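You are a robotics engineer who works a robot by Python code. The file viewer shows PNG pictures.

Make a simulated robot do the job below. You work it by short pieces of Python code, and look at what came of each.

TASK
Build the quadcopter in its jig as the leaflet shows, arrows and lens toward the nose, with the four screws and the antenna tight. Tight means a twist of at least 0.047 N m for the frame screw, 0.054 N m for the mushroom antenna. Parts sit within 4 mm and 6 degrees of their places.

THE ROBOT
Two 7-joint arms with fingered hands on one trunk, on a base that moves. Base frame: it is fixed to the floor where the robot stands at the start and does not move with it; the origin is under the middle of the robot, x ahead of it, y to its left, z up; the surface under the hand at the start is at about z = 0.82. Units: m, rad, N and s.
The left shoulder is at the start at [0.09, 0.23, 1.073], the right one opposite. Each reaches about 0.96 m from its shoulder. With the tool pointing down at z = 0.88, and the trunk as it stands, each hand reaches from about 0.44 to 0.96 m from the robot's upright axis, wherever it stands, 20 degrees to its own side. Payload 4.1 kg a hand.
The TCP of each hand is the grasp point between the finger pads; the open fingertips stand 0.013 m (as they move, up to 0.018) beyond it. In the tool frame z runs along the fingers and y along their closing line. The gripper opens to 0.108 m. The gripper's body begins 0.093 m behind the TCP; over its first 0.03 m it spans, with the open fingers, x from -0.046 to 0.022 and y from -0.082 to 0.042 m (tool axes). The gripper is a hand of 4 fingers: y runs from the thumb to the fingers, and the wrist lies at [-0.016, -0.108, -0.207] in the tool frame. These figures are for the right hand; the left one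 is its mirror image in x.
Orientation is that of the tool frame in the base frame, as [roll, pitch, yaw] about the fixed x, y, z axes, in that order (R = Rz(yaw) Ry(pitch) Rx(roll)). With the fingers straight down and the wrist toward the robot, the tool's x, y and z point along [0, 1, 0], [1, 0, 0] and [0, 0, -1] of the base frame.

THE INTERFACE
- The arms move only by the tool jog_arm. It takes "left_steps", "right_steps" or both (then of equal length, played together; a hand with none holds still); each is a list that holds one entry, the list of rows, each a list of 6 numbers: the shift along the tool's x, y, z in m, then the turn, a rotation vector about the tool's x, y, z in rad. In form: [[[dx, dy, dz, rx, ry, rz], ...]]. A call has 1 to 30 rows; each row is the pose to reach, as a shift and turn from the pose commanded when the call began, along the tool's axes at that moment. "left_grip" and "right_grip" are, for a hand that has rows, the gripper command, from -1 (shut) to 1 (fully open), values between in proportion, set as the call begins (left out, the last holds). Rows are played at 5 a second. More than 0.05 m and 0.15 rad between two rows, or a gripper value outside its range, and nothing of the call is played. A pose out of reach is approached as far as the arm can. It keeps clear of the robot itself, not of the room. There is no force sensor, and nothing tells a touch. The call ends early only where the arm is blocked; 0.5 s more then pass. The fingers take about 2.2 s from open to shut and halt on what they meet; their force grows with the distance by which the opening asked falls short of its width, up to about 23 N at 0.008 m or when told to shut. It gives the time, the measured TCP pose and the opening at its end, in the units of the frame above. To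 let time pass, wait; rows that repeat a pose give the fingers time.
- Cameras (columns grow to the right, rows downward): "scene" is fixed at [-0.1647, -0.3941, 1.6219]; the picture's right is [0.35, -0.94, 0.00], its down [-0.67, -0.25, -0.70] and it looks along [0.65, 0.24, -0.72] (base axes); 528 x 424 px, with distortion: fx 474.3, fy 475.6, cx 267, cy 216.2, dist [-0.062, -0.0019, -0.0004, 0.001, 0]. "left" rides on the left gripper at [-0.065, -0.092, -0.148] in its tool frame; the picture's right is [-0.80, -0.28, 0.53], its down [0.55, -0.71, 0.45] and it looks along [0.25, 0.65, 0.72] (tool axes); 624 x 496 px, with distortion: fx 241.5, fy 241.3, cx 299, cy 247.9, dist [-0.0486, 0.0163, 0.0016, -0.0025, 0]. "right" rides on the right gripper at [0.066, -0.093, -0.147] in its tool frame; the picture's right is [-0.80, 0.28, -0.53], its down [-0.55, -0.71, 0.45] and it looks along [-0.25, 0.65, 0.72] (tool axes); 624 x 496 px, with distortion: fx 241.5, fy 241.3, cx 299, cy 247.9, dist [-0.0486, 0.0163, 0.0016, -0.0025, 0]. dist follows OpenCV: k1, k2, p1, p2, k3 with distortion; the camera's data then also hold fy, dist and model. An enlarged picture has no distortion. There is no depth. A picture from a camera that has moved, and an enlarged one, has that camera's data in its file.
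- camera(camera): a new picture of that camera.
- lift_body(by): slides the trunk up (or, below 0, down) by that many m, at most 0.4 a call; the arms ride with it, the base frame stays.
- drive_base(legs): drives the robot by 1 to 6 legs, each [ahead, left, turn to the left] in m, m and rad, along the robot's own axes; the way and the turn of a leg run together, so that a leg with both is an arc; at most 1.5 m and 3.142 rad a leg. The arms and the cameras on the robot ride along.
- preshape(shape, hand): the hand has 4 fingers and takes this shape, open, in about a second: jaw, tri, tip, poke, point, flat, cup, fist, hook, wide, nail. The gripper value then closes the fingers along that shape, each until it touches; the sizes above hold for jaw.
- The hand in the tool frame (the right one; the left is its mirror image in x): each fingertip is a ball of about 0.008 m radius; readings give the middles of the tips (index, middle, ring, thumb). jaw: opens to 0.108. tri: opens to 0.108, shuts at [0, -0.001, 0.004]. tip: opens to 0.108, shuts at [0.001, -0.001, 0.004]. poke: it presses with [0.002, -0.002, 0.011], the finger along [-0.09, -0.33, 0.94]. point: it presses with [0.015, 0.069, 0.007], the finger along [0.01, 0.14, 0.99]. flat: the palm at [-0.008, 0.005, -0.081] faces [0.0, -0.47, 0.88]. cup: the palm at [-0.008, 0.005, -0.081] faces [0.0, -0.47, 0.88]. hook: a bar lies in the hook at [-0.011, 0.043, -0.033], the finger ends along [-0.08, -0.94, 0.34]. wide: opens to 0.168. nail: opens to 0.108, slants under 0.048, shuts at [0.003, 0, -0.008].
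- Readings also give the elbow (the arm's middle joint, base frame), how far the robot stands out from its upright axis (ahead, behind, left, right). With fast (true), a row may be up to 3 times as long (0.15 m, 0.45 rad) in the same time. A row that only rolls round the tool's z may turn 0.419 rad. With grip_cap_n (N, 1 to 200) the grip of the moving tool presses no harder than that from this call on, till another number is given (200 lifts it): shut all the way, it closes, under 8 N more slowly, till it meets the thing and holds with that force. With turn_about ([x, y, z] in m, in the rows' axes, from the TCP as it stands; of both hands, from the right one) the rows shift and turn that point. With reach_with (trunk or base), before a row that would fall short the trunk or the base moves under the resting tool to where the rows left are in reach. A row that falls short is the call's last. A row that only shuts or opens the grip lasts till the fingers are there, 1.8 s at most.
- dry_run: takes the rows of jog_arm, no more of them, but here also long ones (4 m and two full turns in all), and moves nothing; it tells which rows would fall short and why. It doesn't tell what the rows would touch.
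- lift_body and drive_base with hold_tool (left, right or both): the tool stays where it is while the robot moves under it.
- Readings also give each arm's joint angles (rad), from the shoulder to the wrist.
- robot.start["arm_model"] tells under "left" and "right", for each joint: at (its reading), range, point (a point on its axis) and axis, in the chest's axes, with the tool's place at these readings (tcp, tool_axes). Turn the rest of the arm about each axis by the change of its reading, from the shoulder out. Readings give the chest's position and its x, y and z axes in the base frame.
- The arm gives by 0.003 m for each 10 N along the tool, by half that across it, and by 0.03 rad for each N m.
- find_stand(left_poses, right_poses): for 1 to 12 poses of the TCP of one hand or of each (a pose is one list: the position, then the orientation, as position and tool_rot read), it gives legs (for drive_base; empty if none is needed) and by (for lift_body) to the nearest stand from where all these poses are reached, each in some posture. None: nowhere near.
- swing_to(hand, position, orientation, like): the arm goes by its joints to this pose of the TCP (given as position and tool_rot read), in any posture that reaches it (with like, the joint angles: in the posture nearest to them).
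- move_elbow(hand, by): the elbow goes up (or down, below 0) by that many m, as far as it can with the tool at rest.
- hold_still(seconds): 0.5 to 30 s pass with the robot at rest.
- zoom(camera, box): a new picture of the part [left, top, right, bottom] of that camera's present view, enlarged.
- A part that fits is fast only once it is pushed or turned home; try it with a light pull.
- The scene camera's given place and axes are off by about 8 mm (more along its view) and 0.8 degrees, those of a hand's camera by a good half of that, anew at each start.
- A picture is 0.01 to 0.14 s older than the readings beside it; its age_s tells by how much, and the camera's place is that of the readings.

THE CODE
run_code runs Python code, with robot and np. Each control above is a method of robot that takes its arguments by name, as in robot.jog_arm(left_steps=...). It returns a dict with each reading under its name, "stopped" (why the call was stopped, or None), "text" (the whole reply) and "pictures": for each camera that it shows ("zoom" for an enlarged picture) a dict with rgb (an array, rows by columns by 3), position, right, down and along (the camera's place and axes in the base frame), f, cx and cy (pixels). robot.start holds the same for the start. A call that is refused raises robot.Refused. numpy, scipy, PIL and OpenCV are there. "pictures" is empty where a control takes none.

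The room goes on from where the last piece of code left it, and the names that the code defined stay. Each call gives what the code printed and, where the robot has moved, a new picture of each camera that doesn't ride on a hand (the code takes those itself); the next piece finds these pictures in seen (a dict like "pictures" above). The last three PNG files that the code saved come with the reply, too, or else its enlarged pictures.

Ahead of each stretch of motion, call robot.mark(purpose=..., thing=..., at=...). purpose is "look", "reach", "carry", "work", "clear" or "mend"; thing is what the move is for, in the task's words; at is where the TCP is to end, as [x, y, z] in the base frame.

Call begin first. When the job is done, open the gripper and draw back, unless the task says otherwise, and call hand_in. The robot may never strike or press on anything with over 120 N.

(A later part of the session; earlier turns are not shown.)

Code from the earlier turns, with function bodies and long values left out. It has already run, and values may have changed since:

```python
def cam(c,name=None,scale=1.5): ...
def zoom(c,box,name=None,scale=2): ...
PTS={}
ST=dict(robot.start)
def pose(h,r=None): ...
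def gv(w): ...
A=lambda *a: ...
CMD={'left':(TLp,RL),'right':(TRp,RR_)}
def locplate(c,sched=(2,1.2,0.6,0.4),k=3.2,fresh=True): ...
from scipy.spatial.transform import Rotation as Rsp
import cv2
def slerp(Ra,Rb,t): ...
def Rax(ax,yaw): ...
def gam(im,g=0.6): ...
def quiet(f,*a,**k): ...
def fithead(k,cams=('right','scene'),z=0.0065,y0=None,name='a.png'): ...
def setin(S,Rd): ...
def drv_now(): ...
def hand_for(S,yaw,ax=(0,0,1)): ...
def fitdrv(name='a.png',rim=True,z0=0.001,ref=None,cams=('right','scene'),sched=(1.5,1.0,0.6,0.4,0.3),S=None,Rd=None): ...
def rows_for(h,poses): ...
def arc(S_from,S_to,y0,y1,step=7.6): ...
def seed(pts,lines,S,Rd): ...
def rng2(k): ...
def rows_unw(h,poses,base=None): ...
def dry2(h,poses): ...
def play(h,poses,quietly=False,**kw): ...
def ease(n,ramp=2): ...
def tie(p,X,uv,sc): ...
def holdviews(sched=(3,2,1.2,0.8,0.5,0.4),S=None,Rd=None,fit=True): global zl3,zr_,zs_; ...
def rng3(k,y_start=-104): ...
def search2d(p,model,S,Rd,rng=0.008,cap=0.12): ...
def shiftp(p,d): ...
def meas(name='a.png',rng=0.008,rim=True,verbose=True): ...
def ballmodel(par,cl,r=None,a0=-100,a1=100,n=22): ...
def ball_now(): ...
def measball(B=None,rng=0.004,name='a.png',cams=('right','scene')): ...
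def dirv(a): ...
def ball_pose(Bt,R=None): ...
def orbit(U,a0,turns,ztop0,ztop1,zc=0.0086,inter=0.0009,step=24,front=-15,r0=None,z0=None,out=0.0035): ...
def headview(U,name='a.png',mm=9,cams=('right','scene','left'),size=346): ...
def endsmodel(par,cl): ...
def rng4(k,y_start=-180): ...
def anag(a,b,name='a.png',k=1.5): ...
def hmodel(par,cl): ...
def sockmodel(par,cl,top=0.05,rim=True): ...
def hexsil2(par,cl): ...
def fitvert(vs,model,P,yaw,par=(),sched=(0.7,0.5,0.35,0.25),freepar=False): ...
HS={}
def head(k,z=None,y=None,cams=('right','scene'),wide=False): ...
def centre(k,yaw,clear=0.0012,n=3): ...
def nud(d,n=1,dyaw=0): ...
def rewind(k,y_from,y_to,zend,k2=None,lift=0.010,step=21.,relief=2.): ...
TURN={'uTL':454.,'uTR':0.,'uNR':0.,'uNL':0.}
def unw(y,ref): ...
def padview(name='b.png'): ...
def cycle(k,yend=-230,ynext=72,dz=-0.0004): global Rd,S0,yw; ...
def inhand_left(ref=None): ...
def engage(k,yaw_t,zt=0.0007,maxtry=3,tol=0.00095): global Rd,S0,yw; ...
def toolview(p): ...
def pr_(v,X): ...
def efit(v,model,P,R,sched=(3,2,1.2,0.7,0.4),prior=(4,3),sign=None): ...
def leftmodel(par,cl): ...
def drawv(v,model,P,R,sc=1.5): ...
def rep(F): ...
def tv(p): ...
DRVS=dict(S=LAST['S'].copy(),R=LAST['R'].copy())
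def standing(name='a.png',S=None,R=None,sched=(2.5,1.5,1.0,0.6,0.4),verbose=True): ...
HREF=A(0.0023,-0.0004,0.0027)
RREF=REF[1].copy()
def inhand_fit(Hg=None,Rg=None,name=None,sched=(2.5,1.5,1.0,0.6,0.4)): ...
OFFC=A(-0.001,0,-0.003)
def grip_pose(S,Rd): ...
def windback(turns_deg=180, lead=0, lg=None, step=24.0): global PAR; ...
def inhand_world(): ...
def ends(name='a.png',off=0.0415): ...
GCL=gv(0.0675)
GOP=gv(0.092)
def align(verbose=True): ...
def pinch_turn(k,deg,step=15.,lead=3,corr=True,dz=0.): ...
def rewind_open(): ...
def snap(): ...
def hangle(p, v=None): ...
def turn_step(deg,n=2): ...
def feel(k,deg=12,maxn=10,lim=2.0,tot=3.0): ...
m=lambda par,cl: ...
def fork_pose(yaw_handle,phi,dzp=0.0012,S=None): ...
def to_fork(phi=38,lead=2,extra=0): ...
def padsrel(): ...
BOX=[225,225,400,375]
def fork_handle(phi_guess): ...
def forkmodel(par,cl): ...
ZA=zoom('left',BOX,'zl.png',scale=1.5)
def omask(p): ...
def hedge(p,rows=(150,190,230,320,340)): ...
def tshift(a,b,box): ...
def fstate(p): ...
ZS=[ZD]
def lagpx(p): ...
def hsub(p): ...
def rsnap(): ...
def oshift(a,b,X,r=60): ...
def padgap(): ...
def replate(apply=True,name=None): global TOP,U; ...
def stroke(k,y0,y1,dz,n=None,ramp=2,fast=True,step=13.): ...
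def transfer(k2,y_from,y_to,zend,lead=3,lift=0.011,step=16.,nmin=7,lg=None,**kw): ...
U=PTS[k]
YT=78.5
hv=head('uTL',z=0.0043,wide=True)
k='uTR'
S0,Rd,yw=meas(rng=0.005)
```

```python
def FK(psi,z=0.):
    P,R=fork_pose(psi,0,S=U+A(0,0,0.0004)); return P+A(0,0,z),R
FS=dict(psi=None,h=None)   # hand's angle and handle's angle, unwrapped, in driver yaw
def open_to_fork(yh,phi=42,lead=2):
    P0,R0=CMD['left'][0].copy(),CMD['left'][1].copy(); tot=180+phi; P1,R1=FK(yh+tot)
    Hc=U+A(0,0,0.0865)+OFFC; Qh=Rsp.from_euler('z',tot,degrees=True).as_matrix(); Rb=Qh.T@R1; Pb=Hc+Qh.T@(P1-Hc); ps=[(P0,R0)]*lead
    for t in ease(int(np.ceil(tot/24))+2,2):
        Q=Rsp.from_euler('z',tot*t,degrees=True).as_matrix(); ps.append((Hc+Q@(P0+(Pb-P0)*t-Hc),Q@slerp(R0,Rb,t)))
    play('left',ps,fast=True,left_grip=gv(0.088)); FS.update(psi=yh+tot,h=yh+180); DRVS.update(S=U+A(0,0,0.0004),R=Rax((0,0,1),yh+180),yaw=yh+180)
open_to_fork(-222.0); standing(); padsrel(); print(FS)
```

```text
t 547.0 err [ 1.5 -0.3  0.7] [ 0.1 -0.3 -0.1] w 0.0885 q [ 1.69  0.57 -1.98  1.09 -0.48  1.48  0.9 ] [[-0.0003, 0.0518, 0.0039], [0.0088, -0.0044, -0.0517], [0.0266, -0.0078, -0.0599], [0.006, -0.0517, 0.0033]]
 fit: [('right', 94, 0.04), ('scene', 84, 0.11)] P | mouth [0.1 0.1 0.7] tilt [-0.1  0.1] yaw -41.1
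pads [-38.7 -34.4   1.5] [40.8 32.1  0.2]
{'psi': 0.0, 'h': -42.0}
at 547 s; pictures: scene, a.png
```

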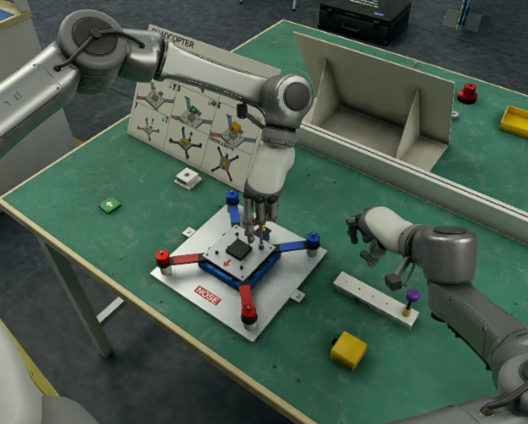

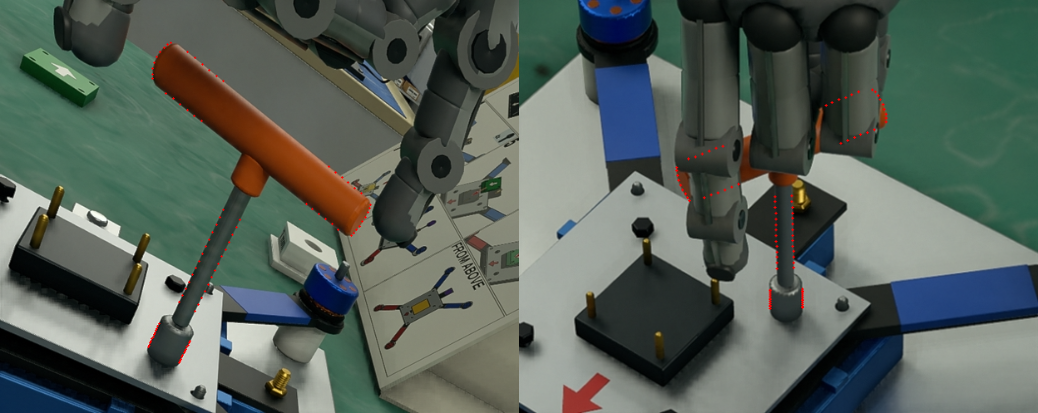

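```python
def push_rows(p0,p1,h,vmax=19.):
    # from p0 (pads clear) down to p1; slow where the pads meet the handle (24 deg from it)
    c=h+24; out=[]; p=p0
    while p>p1+1e-6:
        v=min(vmax,7+0.55*abs(p-3-c) if p<c+3 else 7+0.4*(p-c),max(4.,np.sqrt(2*6.5*(p-p1))-2))
        p=max(p1,p-v); 
        if p-p1<2: p=p1
        out.append(p)
    return out
def fork_first(k,p1):
    p0=FS['psi']; ps=[FK(p0-2*i) for i in (0,1,2,3)]+[FK(p) for p in push_rows(p0-6,p1,FS['h'])]
    play('left',ps,fast=True,left_grip=gv(0.047)); fork_end(k,p1)
def fork_end(k,p1):
    h=p1-23; TURN[k]+=FS['h']-h; FS.update(psi=p1,h=h); DRVS.update(S=U+A(0,0,0.0004),R=Rax((0,0,1),h),yaw=h)
def fork_report(k,name='a.png'):
    z=zoom('left',BOX); hs=hsub(z); print('turn %.0f'%TURN[k],'edges',hs.round(1),'lag %.1f'%(hs[0]-hs[1]),tshift(ZA,z,(268,375,305,425)),tshift(ZA,z,(180,105,222,150)),padgap()); LOG.append((k,TURN[k],hs,z)); return z
LOG=[]
print(np.round(push_rows(-6,-198,-42)))
fork_first('uTR',-198); z=fork_report('uTR'); standing('b.png'); padsrel(); anag(ZS[-1],z)
```

```text
[ -18.  -26.  -40.  -59.  -78.  -97. -116. -135. -154. -173. -189. -198.]
 t 551.9 err [ 1.2 -0.   0. ] [-0.2  0.2  0.1] w 0.0473 q [ 2.05  0.64 -2.06  1.86 -1.97  0.92 -1.24] [[0.0002, 0.0315, 0.0043], [0.0095, -0.004, -0.0499], [0.0266, -0.0078, -0.0599], [0.003, -0.0322, 0.0035]]
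turn 476 edges [297.7 269.8] lag 27.9 (0, 1, 0.94) (-1, -2, 0.64) (np.float64(63.8), 0.0473)
 fit: [('right', 87, 0.05), ('scene', 92, 0.09)] P | mouth [-0.2  0.   0.7] tilt [-0.6 -0.7] yaw 136.2
pads [-29.3 -15.1   0. ] [28.3 12.3 -0.2]
at 552 s; pictures: scene, b.png, a.png
```

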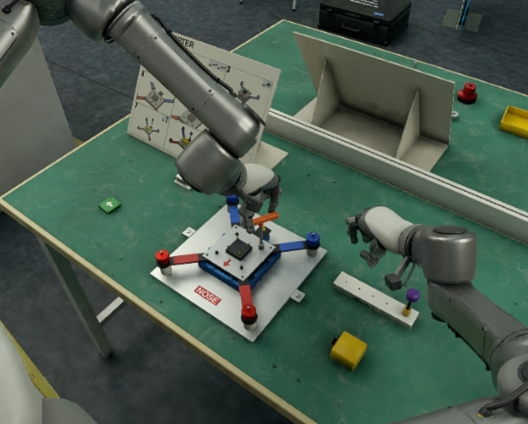

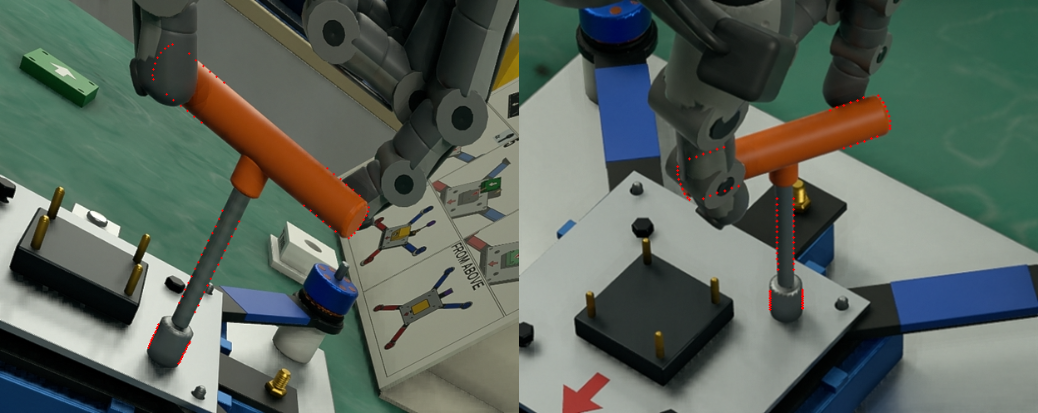

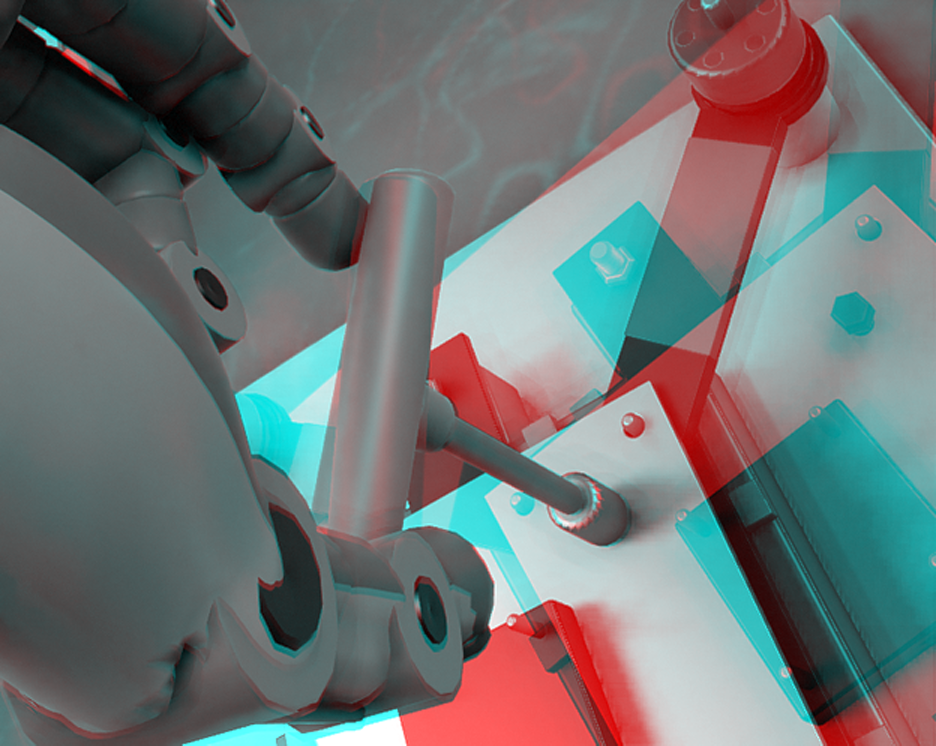

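```python
def fork_end(k,p1):
    h=p1-25; TURN[k]+=FS['h']-h; FS.update(psi=p1,h=h); DRVS.update(S=U+A(0,0,0.0004),R=Rax((0,0,1),h),yaw=h)
TURN['uTR']+=2; FS['h']-=2
def hop_rows():
    p0=FS['psi']; h2=FS['h']+180; pt=h2+43; rows=[]
    ts=ease(int(np.ceil((pt-p0)/24.))+2,2)
    for i,t in enumerate(ts):
        p=p0+(pt-p0)*t; u=np.clip((p-p0)/90,0,1); z=0.022*u*(2-u)
        rows.append([p,z])
    rows[-1][1]=0.008; rows[-2][1]=0.018
    rows+=[[pt-3,0.0015],[pt-9,0.]]
    return rows,h2
def hop_push(k,p1=None,deg=180):
    rows,h2=hop_rows(); p1=h2+25-deg if p1 is None else p1
    rows+=[[p,0.] for p in push_rows(rows[-1][0],p1,h2)]
    play('left',[FK(*r) for r in rows],fast=True,quietly=True); FS['h']=h2; fork_end(k,p1); print('t %.1f'%ST['t'],end=' ')
rows,h2=hop_rows(); print([(round(r[0]-h2+180),round(r[1]*1000)) for r in rows])
hop_push('uTR'); z=fork_report('uTR'); standing('b.png'); padsrel(); anag(LOG[0][3],z)
```

```text
[(32, 3), (47, 9), (69, 16), (91, 20), (113, 22), (135, 22), (157, 22), (179, 22), (201, 22), (216, 18), (223, 8), (220, 2), (214, 0)]
t 557.2 turn 658 edges [296.5 268.7] lag 27.8 (0, 1, 0.94) (-1, -2, 0.66) (np.float64(63.8), 0.0474)
 fit: [('right', 87, 0.06), ('scene', 90, 0.1)] P  | mouth [-0.5 -0.1  0.7] tilt [-0.6 -0.7] yaw 136.8
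pads [-29.5 -14.9  -0.2] [28.5 11.6 -0.5]
at 557 s; pictures: scene, b.png, a.png
```

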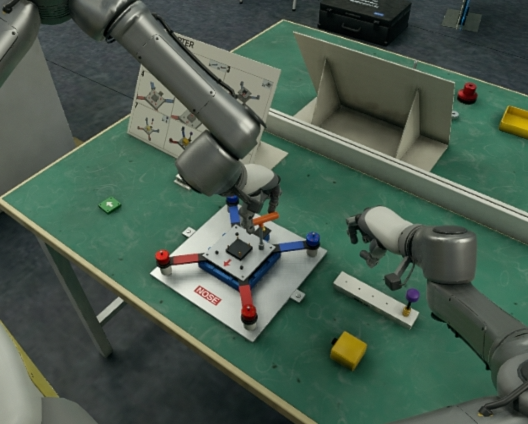

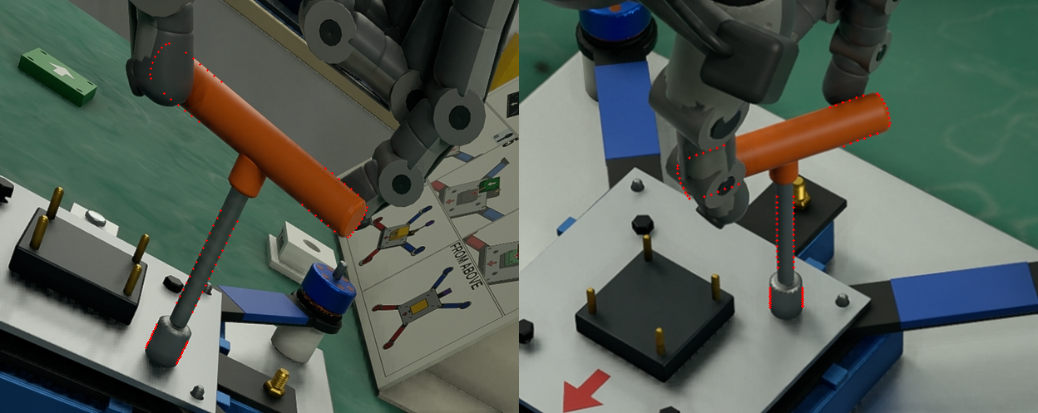

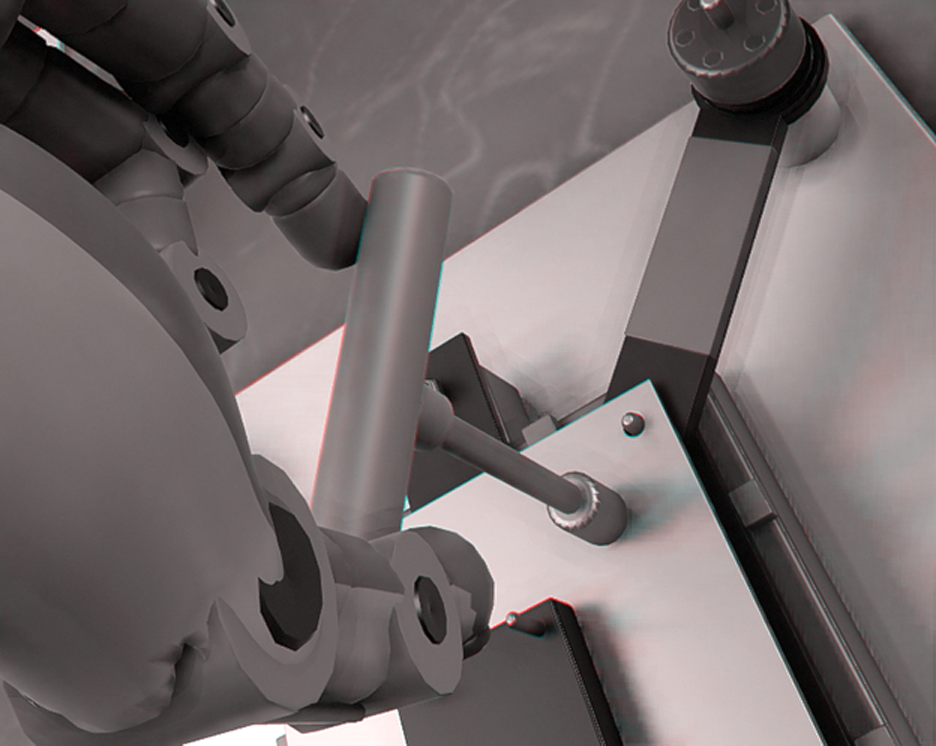

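```python
def ratchet(k,upto):
    while TURN[k]+180<=upto:
        hop_push(k); z=fork_report(k); hs=LOG[-1][2]
        S,R,y=standing('b.png',verbose=False); tl=np.degrees(np.hypot(*R[:2,2]))
        if not(24<hs[0]-hs[1]<32) or abs(hs[0]-297)>6 or S[2]-U[2]>0.0016 or tl>3: print('CHECK',(S-U)*1000,tl); return False
    return True
ratchet('uTR',1400)
```

```text
t 562.5 turn 838 edges [295.1 266.5] lag 28.6 (0, 1, 0.94) (-1, -3, 0.64) (np.float64(63.8), 0.0474)
t 567.9 turn 1018 edges [296.6 269.8] lag 26.7 (0, 1, 0.94) (-1, -3, 0.62) (np.float64(63.8), 0.0474)
t 573.3 turn 1198 edges [296.1 268. ] lag 28.1 (0, 1, 0.94) (-1, -3, 0.65) (np.float64(63.8), 0.0471)
t 578.7 turn 1378 edges [297.2 270.5] lag 26.7 (0, 1, 0.94) (-1, -3, 0.67) (np.float64(63.8), 0.0471)
at 579 s; pictures: scene, b.png
```

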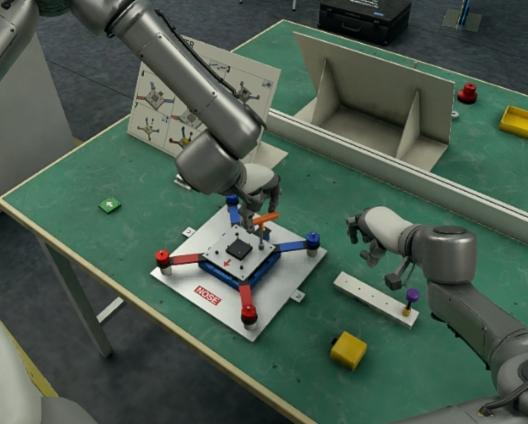

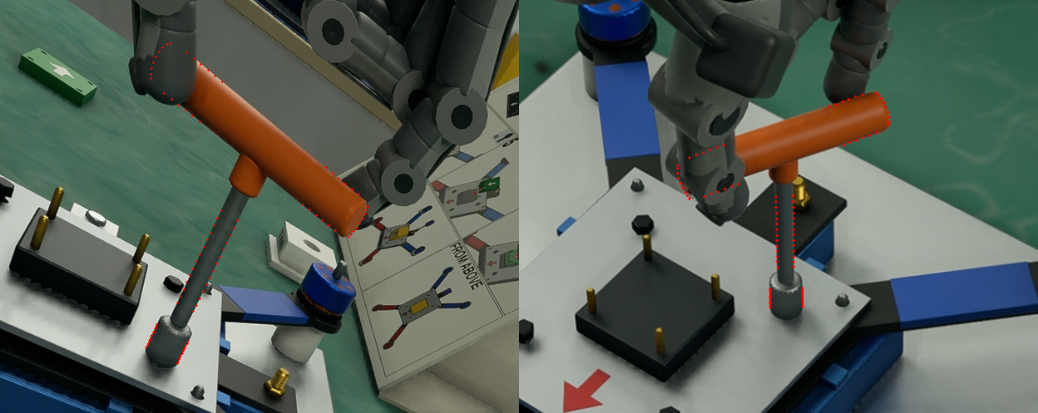

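```python
def push_on(k,deg,n=None):
    p0=FS['psi']; n=n or max(2,int(np.ceil(deg/10))); play('left',[FK(p0-deg*t) for t in np.arange(1,n+1)/n],quietly=True); fork_end(k,p0-deg); print('t %.1f'%ST['t'],end=' ')
def lagnow(): hs=LOG[-1][2]; return hs[0]-hs[1]
k='uTR'; hop_push(k,deg=110); fork_report(k)
while FS['psi']>-215 and lagnow()>13:
    push_on(k,min(22,FS['psi']+222)); z=fork_report(k)
standing('b.png'); anag(LOG[0][3],z)
```

```text
t 583.6 turn 1488 edges [297.6 269.1] lag 28.5 (0, 2, 0.94) (0, -1, 0.84) (np.float64(63.8), 0.0471)
t 584.7 turn 1510 edges [295.1 267.2] lag 27.9 (0, 2, 0.97) (1, -2, 0.81) (np.float64(63.8), 0.0471)
t 585.7 turn 1532 edges [295.6 269.3] lag 26.3 (0, 1, 0.98) (-1, -2, 0.88) (np.float64(63.8), 0.0475)
t 586.8 turn 1554 edges [293.7 269.6] lag 24.2 (0, 2, 0.95) (2, 1, 0.71) (np.float64(63.9), 0.0448)
t 587.8 turn 1576 edges [295.6 272.2] lag 23.4 (0, 2, 0.86) (25, -19, 0.56) (np.float64(63.1), 0.047)
 fit: [('right', 87, 0.06), ('scene', 86, 0.16)] P | mouth [-0.6 -0.2  0.7] tilt [-0.4  0.1] yaw 118.1
at 588 s; pictures: scene, b.png, a.png
```

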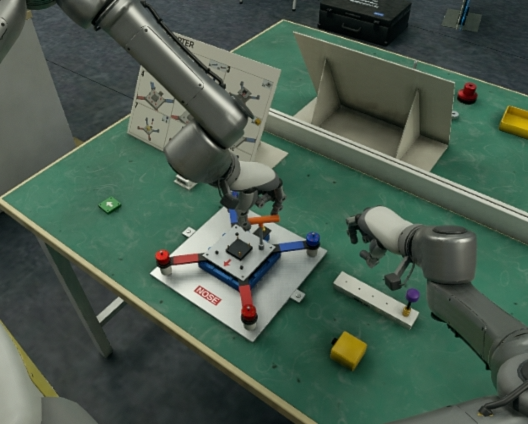

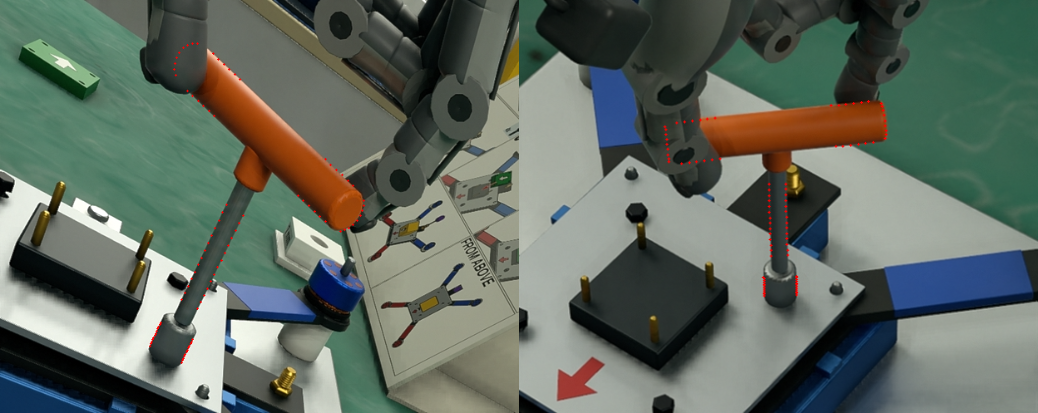

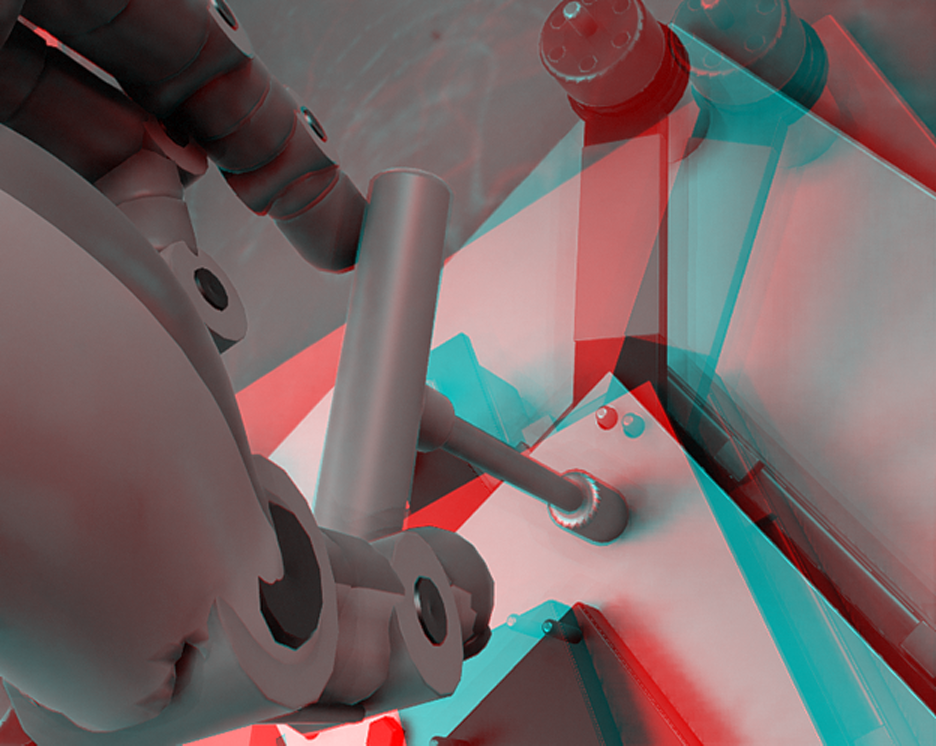

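```python
hop_push(k,deg=30); z=fork_report(k)
while FS['psi']>-190 and lagnow()>12:
    push_on(k,25); z=fork_report(k)
standing('b.png'); anag(LOG[0][3],z); replate(False)
```

```text
t 591.7 turn 1606 edges [292.6 272.7] lag 19.9 (1, 4, 0.87) (0, 0, 0.86) (np.float64(64.3), 0.0477)
t 592.8 turn 1631 edges [290.  272.9] lag 17.1 (1, 4, 0.88) (-2, 0, 0.8) (np.float64(64.0), 0.0485)
t 593.8 turn 1656 edges [288.8 272.3] lag 16.5 (1, 7, 0.94) (-1, -2, 0.79) (np.float64(64.2), 0.0492)
t 594.9 turn 1681 edges [286.7 273.5] lag 13.2 (1, 0, 0.93) (-5, 4, 0.92) (np.float64(62.1), 0.0458)
t 595.9 turn 1706 edges [284.7 273.8] lag 10.9 (0, 1, 0.98) (-6, 1, 0.93) (np.float64(65.5), 0.0469)
 fit: [('right', 87, 0.03), ('scene', 75, 0.1)] P  | mouth [-0.6 -0.2  0.6] tilt [-0.1  0.5] yaw 174.2
 fit: [('scene', 289, 0.08)] P [ 0.4061  shift [0.53 0.07 0.  ] turn 0.07
at 596 s; pictures: scene, b.png, a.png
```

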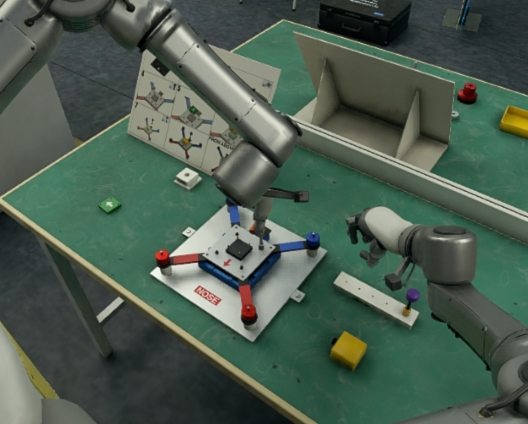

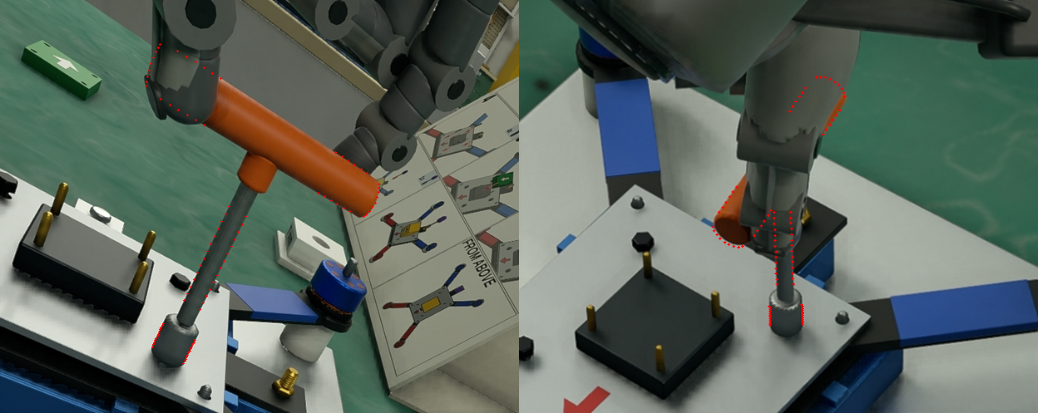

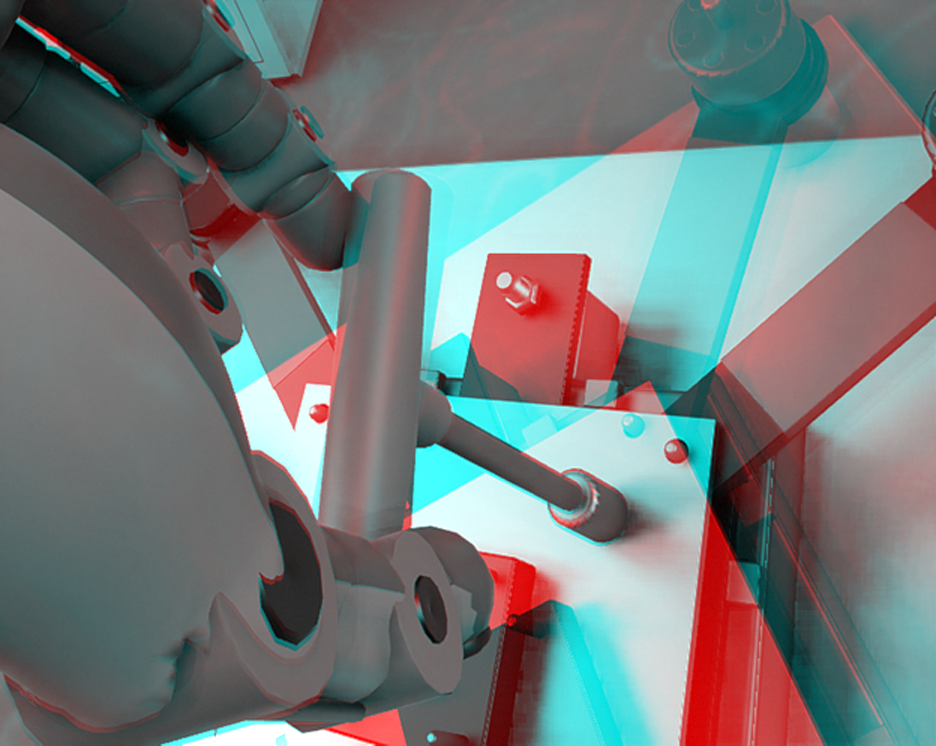

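```python
print(FS)
for i in range(2):
    push_on(k,30); z=fork_report(k)
standing('b.png'); anag(LOG[0][3],z); replate(False)
```

```text
{'psi': -166, 'h': -191}
t 596.9 turn 1736 edges [282.5 274.6] lag 7.8 (0, 1, 0.94) (-6, -1, 0.74) (np.float64(65.5), 0.0473)
t 598.0 turn 1766 edges [282.5 276. ] lag 6.5 (0, 2, 0.82) (23, -18, 0.59) (np.float64(66.1), 0.047)
 fit: [('right', 87, 0.05), ('scene', 89, 0.13)] P | mouth [-0.7 -0.3  0.5] tilt [0.5 0.3] yaw 115.1
 fit: [('scene', 291, 0.08)] P [ 0.4061  shift [0.54 0.06 0.  ] turn 0.05
at 598 s; pictures: scene, b.png, a.png
```

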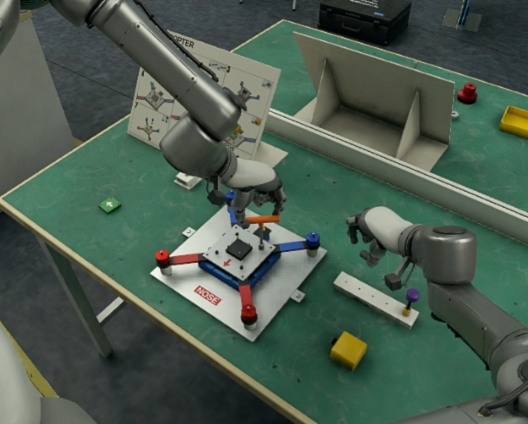

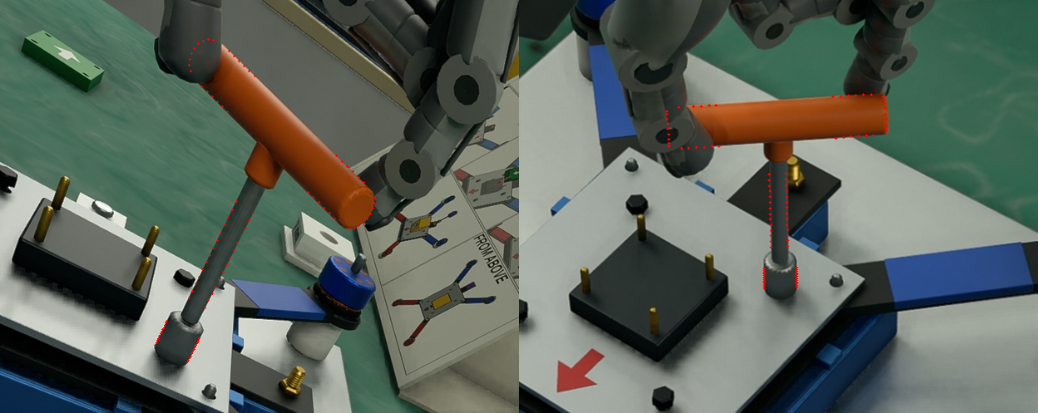

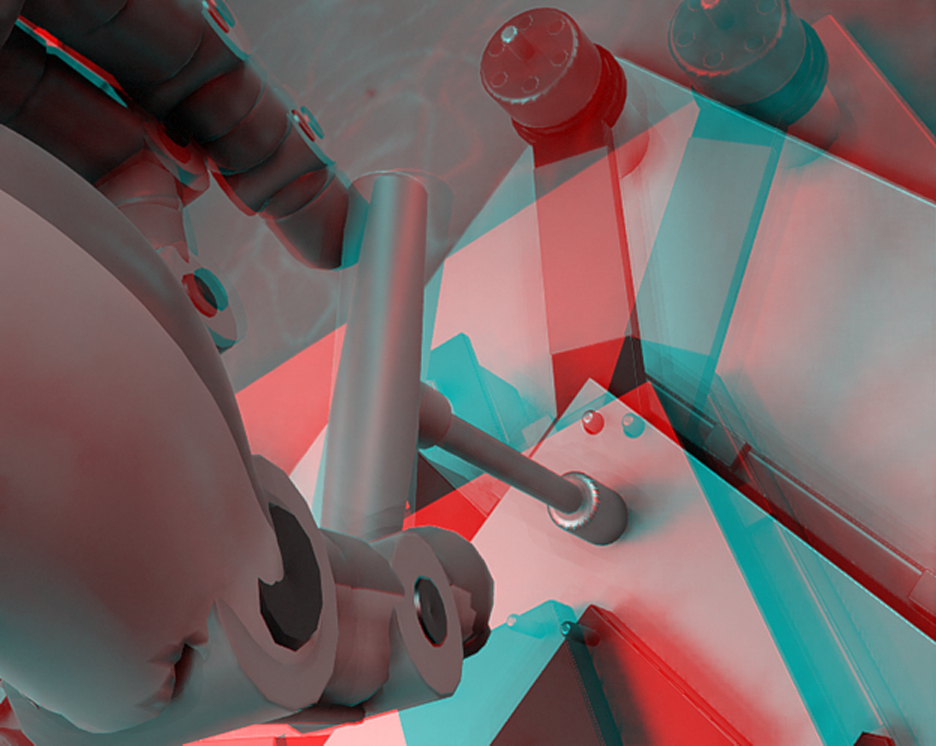

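```python
pL=cam('left','a.png',1.5); print(pL['position'],pL['along'])
```

```text
[ 0.312  -0.1335  1.1007] [ 0.6572 -0.2681 -0.7045]
at 598 s; pictures: a.png
```

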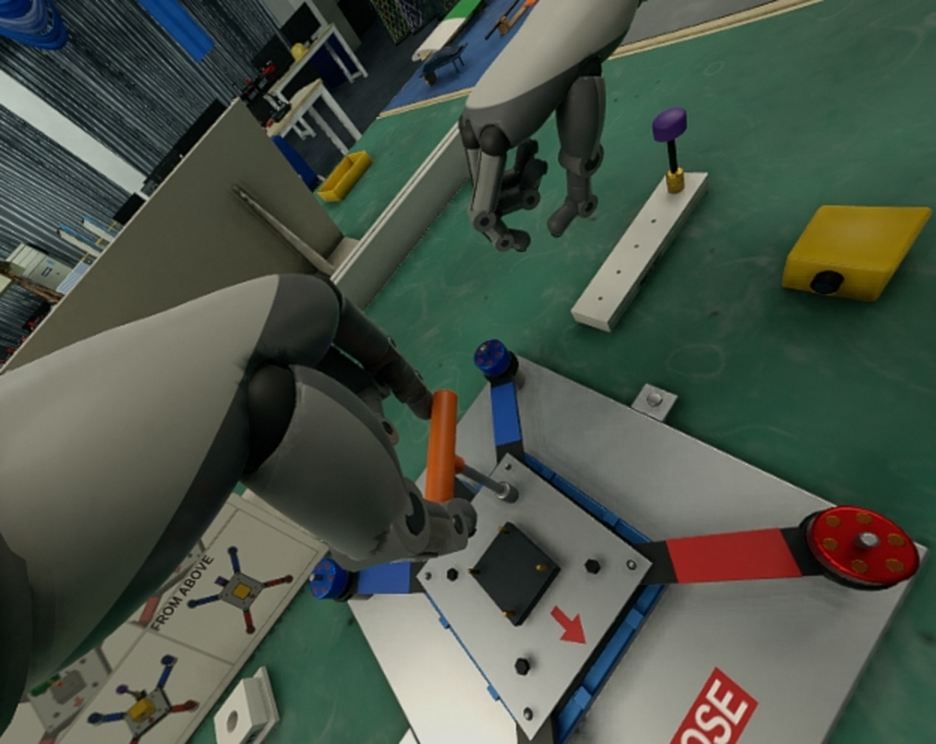

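```python
PATCH=[((205,42),3.0),((45,180),3.0),((295,32),1.6),((230,115),1.0),((430,150),None),((560,175),None),((470,460),None),((130,415),None),((436,267),None),((165,465),None)]
def patches(): return [zoom('left',[x-39,y-31,x+39,y+31]) for (x,y),d in PATCH]
def camdelta(PA,PB):
    Aeq=[];b=[]
    for (xy,d),a,c in zip(PATCH,PA,PB):
        ga,gb=[cv2.GaussianBlur(np.log(cv2.cvtColor(p['rgb'],cv2.COLOR_RGB2GRAY).astype(np.float32)+12),(0,0),2) for p in (a,c)]
        W=np.eye(2,3,dtype=np.float32)
        try: cc,W=cv2.findTransformECC(ga,gb,W,cv2.MOTION_TRANSLATION,(3,100,1e-6),None,1)
        except Exception as e: print('fail',xy); continue
        Rc=np.array([a['right'],a['down'],a['along']]).T; H,Wd=ga.shape; v=Rc@A((Wd/2-a['cx'])/a['f'],(H/2-a['cy'])/a['f'],1); v/=np.linalg.norm(v)
        if d is None: d=(0.83-a['position'][2])/v[2]
        X=a['position']+v*d; pr=lambda x:(lambda q:a['f']*q[:2]/q[2])((Rsp.from_rotvec(x[3:]).as_matrix()@Rc).T@(X-a['position']-x[:3]))
        J=np.array([(pr(np.eye(6)[i]*1e-5)-pr(np.zeros(6)))/1e-5 for i in range(6)]).T; Aeq.append(J); b.append(W[:,2]); print(xy,W[:,2].round(2),round(cc,3),round(d,2),round(a['f']))
    Aeq=np.vstack(Aeq); b=np.concatenate(b); x=np.linalg.lstsq(Aeq,b,rcond=None)[0]
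    print('shift mm',(x[:3]*1000).round(2),'turn deg',np.degrees(x[3:]).round(3),'res px',np.std(Aeq@x-b).round(2)); return x
PA=patches(); PA2=patches(); x=quiet(camdelta,PA,PA2); print(x[1].splitlines()[-1])
r0=rsnap(); robot.mark(purpose='reach',thing='hex driver: take it by the handle ends',at=CMD['left'][0].tolist())
play('left',[CMD['left']]*4,left_grip=GOP); PB=patches(); x=camdelta(PA,PB); r1=rsnap(); anag(r0[1],r1[1]); standing('b.png')
```

```text
shift mm [0. 0. 0.] turn deg [-0.  0.  0.] res px 0.01
 t 599.3 err [1.8 0.2 0.6] [-0.   0.2 -0.1] w 0.091 q [ 2.11  0.69 -2.21  1.87 -2.07  0.48 -1.55] [[-0.0002, 0.0541, 0.0042], [0.0088, -0.0039, -0.0508], [0.0276, -0.0085, -0.0597], [0.0067, -0.0536, 0.0027]]
(205, 42) [-33.15  28.97] 0.984 3.0 1793
(45, 180) [-36.82  37.74] 0.924 3.0 1858
(295, 32) [-38.    25.29] 0.978 1.6 1784
(230, 115) [-29.15  24.01] 0.983 1.0 1827
(430, 150) [-25.19  -3.76] 0.982 0.41 1810
(560, 175) [-28.95 -20.94] 0.994 0.36 1808
(470, 460) [ 28.32 -11.16] 0.951 0.27 1827
(130, 415) [-10.67  41.28] 0.877 0.59 1846
(436, 267) [ -6.09 -11.19] 0.977 0.3 1835
(165, 465) [ 0.81 43.25] 0.963 0.48 1842
shift mm [ 1.23  1.81 -0.59] turn deg [ 0.102  0.02  -1.038] res px 1.59
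 fit: [('right', 94, 0.06), ('scene', 87, 0.11)] P | mouth [-0.7 -0.2  0.5] tilt [0.  0.5] yaw 121.7
at 599 s; pictures: scene, a.png, b.png
```

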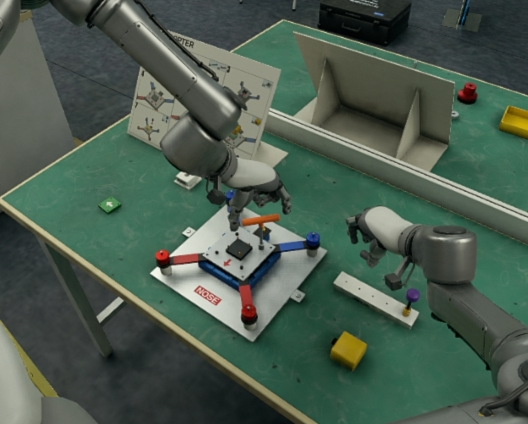

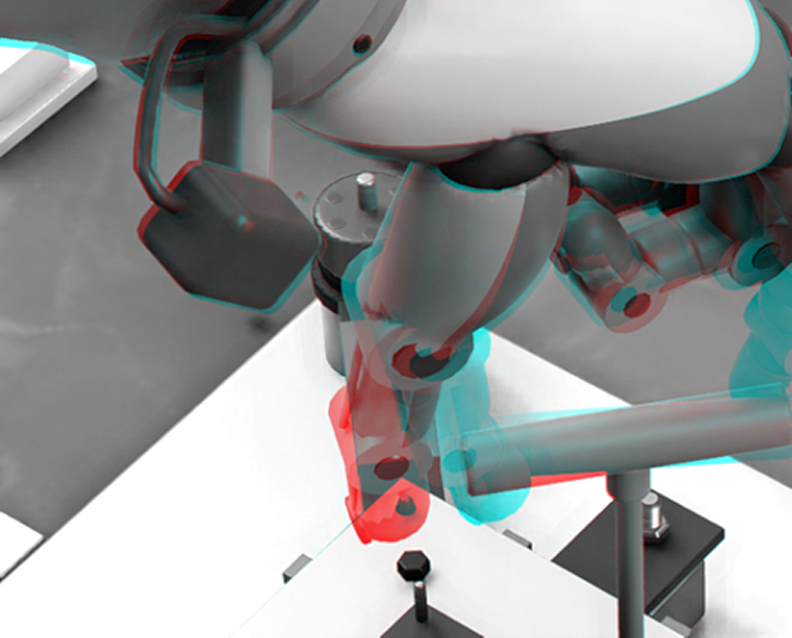

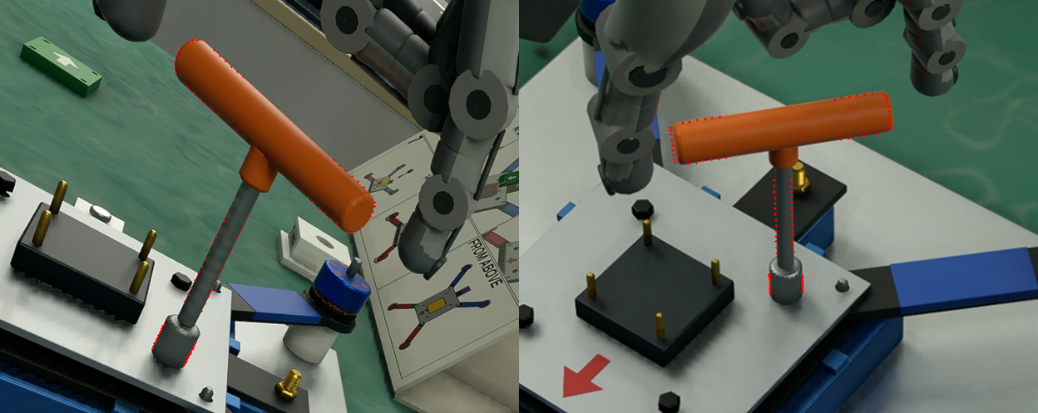

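```python
Hm,Rf,sc,im=inhand_fit(HREF+A(0,0,0.002),Rsp.from_euler('z',12,degrees=True).as_matrix()@RREF); x=pose('left')[1]@Rf[:,0]; yh=np.degrees(np.arctan2(x[1],x[0])); print(yh,DRVS['yaw'])
replate(); U=PTS['uTR']; standing(name=None); standing(name=None)
yh=(yh+DRVS['yaw'])/2; DRVS['R']=Rax((0,0,1),yh); Pg,Rg=grip_pose(DRVS['S'],DRVS['R']); P0,R0=CMD['left']
ps=[(P0+(Pg-P0)*t,slerp(R0,Rg,t)) for t in (0.5,1)]; print(dry2('left',ps))
print([j['range'] for j in robot.start['arm_model']['left']['joints']] if 'joints' in robot.start['arm_model']['left'] else robot.start['arm_model']['left'].keys())
play('left',ps); standing(); print(align()); inhand_fit(name='b.png'); ends('c.png')
```

```text
in hand dH [ 0.  -0.2  2. ] drot [-0.7 -0.2 11.9] score 0.99
122.21742036980808 121.65310975409704
 fit: [('scene', 277, 0.09)] P [ 0.406   shift [0.62 0.12 0.  ] turn 0.19
 fit: [('right', 94, 0.07), ('scene', 94, 0.1)] P  | mouth [-0.6 -0.1  0.7] tilt [-0.3 -0.2] yaw 122.1
 fit: [('right', 94, 0.07), ('scene', 94, 0.11)] P | mouth [-0.6 -0.1  0.7] tilt [-0.3 -0.1] yaw 122.1
every row is in reach
dict_keys(['at', 'range', 'point', 'axis', 'slides', 'tcp', 'tool_axes'])
 t 600.8 err [ 1.7 -0.4  0.6] [ 0.2  0.3 -0.2] w 0.091 q [ 2.15  0.67 -2.31  1.84 -2.04  0.25 -1.72] [[-0.0002, 0.0541, 0.0042], [0.0088, -0.0039, -0.0508], [0.0276, -0.0085, -0.0597], [0.0067, -0.0536, 0.0027]]
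 fit: [('right', 94, 0.08), ('scene', 94, 0.11)] P | mouth [-0.6 -0.1  0.7] tilt [-0.3 -0.2] yaw 122.0
align dH [-0.3 -0.   0.3] (read [-0.9 -0.7 -0.4] cam [ 0.3  0.7 -0.4] ) drot [-0.3  0.   0.4]
(array([-0.0003, -0.    ,  0.0003]), array([-0.005 ,  0.0001,  0.0064]))
in hand dH [-0.   0.4 -1.2] drot [ 1.5 -1.1 -0.7] score 0.99
pads by readings [-55.3  -0.9  -3.1] [52.6 -2.9 -3. ]
at 601 s; pictures: scene, a.png, b.png, c.png
```

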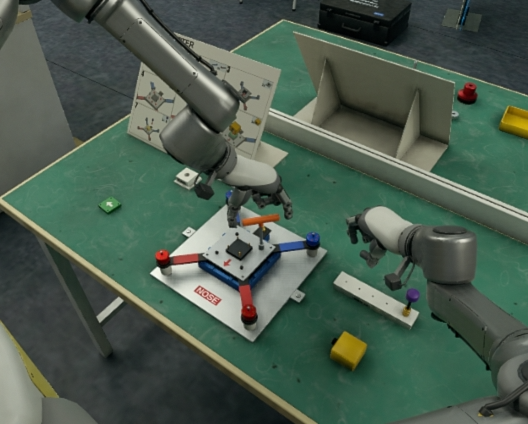

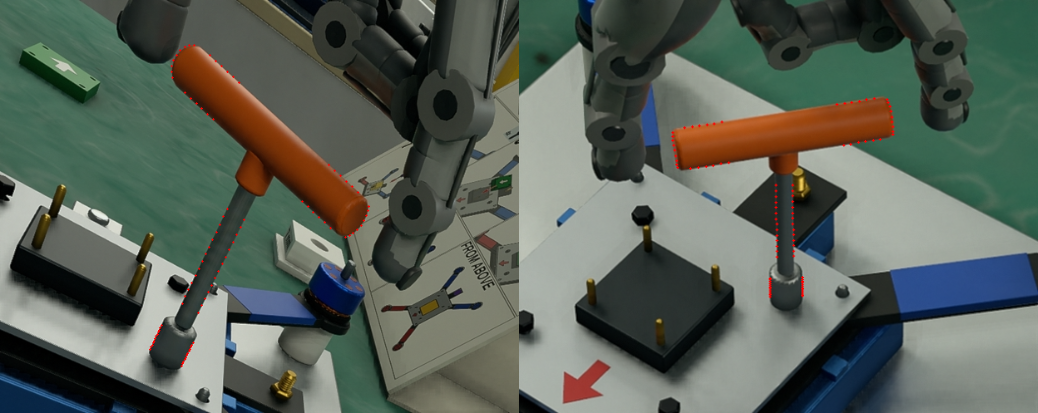

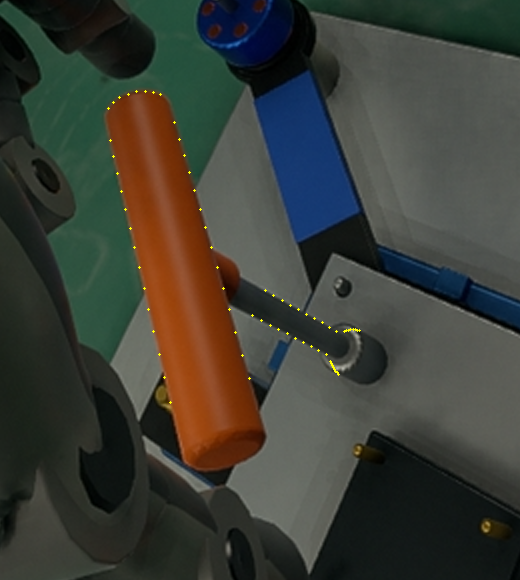

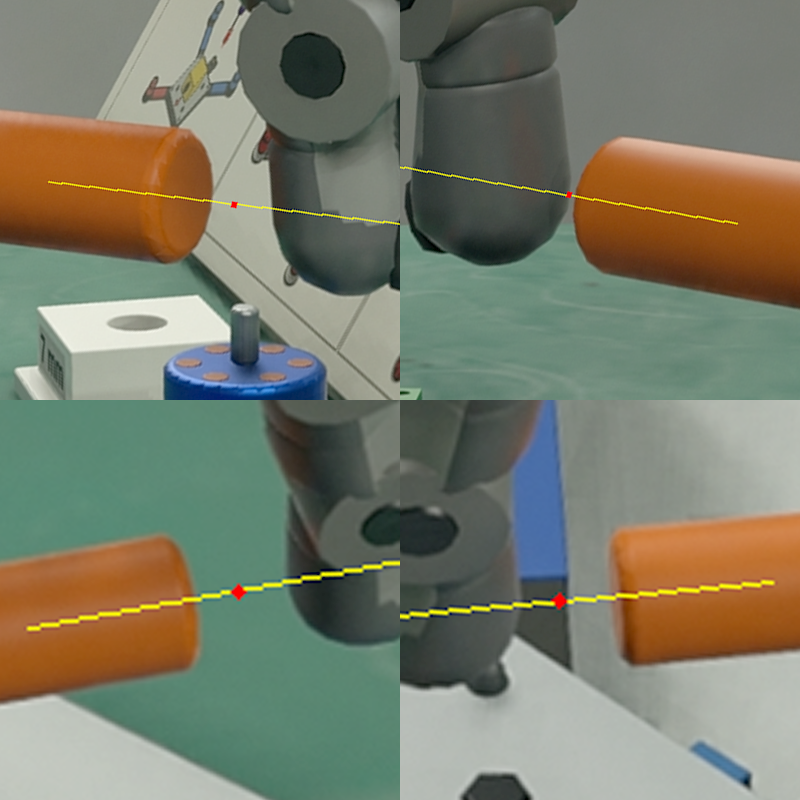

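```python
cam('right'); quiet(locplate,'right'); k='uNR'; hv=head(k,z=0.0072,y=13); cv2.imwrite('b.png',hv)
S0,Rd=DRVS['S'],Rax((0,0,1),DRVS['yaw']); setin(S0,Rd); YT=(HS[k]['yaw']+30)%60; print(YT)
Se=PTS[k]+A(*HS[k]['xy'],HS[k]['z']+0.005); y0=unw(DRVS['yaw'],-238)
ps=[hand_for(S0+A(0,0,0.012)+(Se-S0-A(0,0,0.012))*t,y0+(YT-y0)*t) for t in np.linspace(0,1,12)]+[hand_for(Se-A(0,0,0.012),y) for y in np.linspace(YT,-235,14)]
print(dry2('left',ps))
```

```text
uNR head [-0.47 -0.    7.15] corner 14.7 e 0.045
44.68183187258379
every row is in reach
at 601 s; pictures: scene, b.png
```

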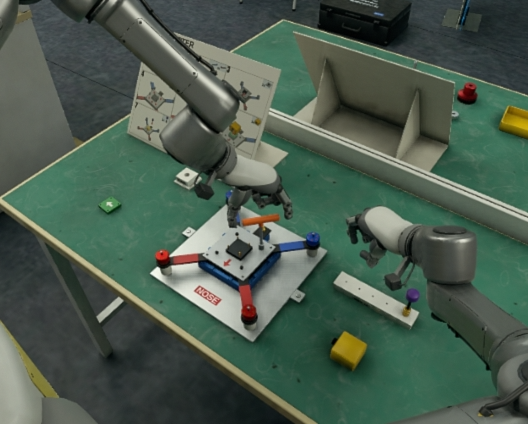

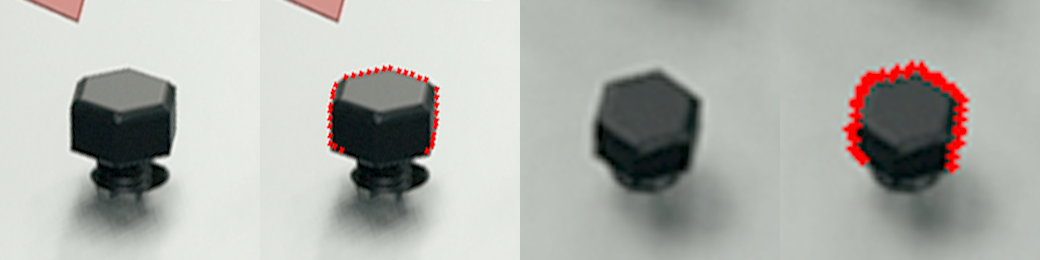

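```python
U=PTS[k]; YT=44.
robot.mark(purpose='carry',thing='hex driver onto the nose right screw',at=hand_for(U+A(0,0,0.0007),YT)[0].tolist())
transfer(k,y0,YT,HS[k]['z']+0.005,lead=4,lg=GCL,step=20.); print(padgap())
S0,Rd,yw=meas(rng=0.006)
hv=head('uTR',z=0.0043,wide=True); cv2.imwrite('b.png',hv); inhand_fit(name='c.png');
```

```text
t 607.5 err [ 0.8 -0.3 -0.1] [ 0.2 -0.  -0.2] w 0.0708 q [ 1.87  0.85 -2.2   1.74 -0.21  0.7   1.38] [[0.0002, 0.0423, 0.0045], [0.0089, -0.0018, -0.0636], [0.027, -0.0044, -0.0703], [0.0036, -0.0408, 0.0029]]
(np.float64(83.2), 0.0708)
score 0.96 0.93 0.84 gap 0.2 | mouth-hole [-0.2   0.82  9.91] tilt [-0.6 -0.4] yaw 44.0 (pred 44.0) | in hand mouth [ 2.3 -1.6 88. ] x [ 0.046 -0.999 -0.028]
uTR head [-0.53 -0.04  4.43] corner 30.2 e 0.051
in hand dH [0.6 1.9 1.1] drot [-0.2  0.3  0.3] score 0.99
at 607 s; pictures: scene, a.png, b.png, c.png
```

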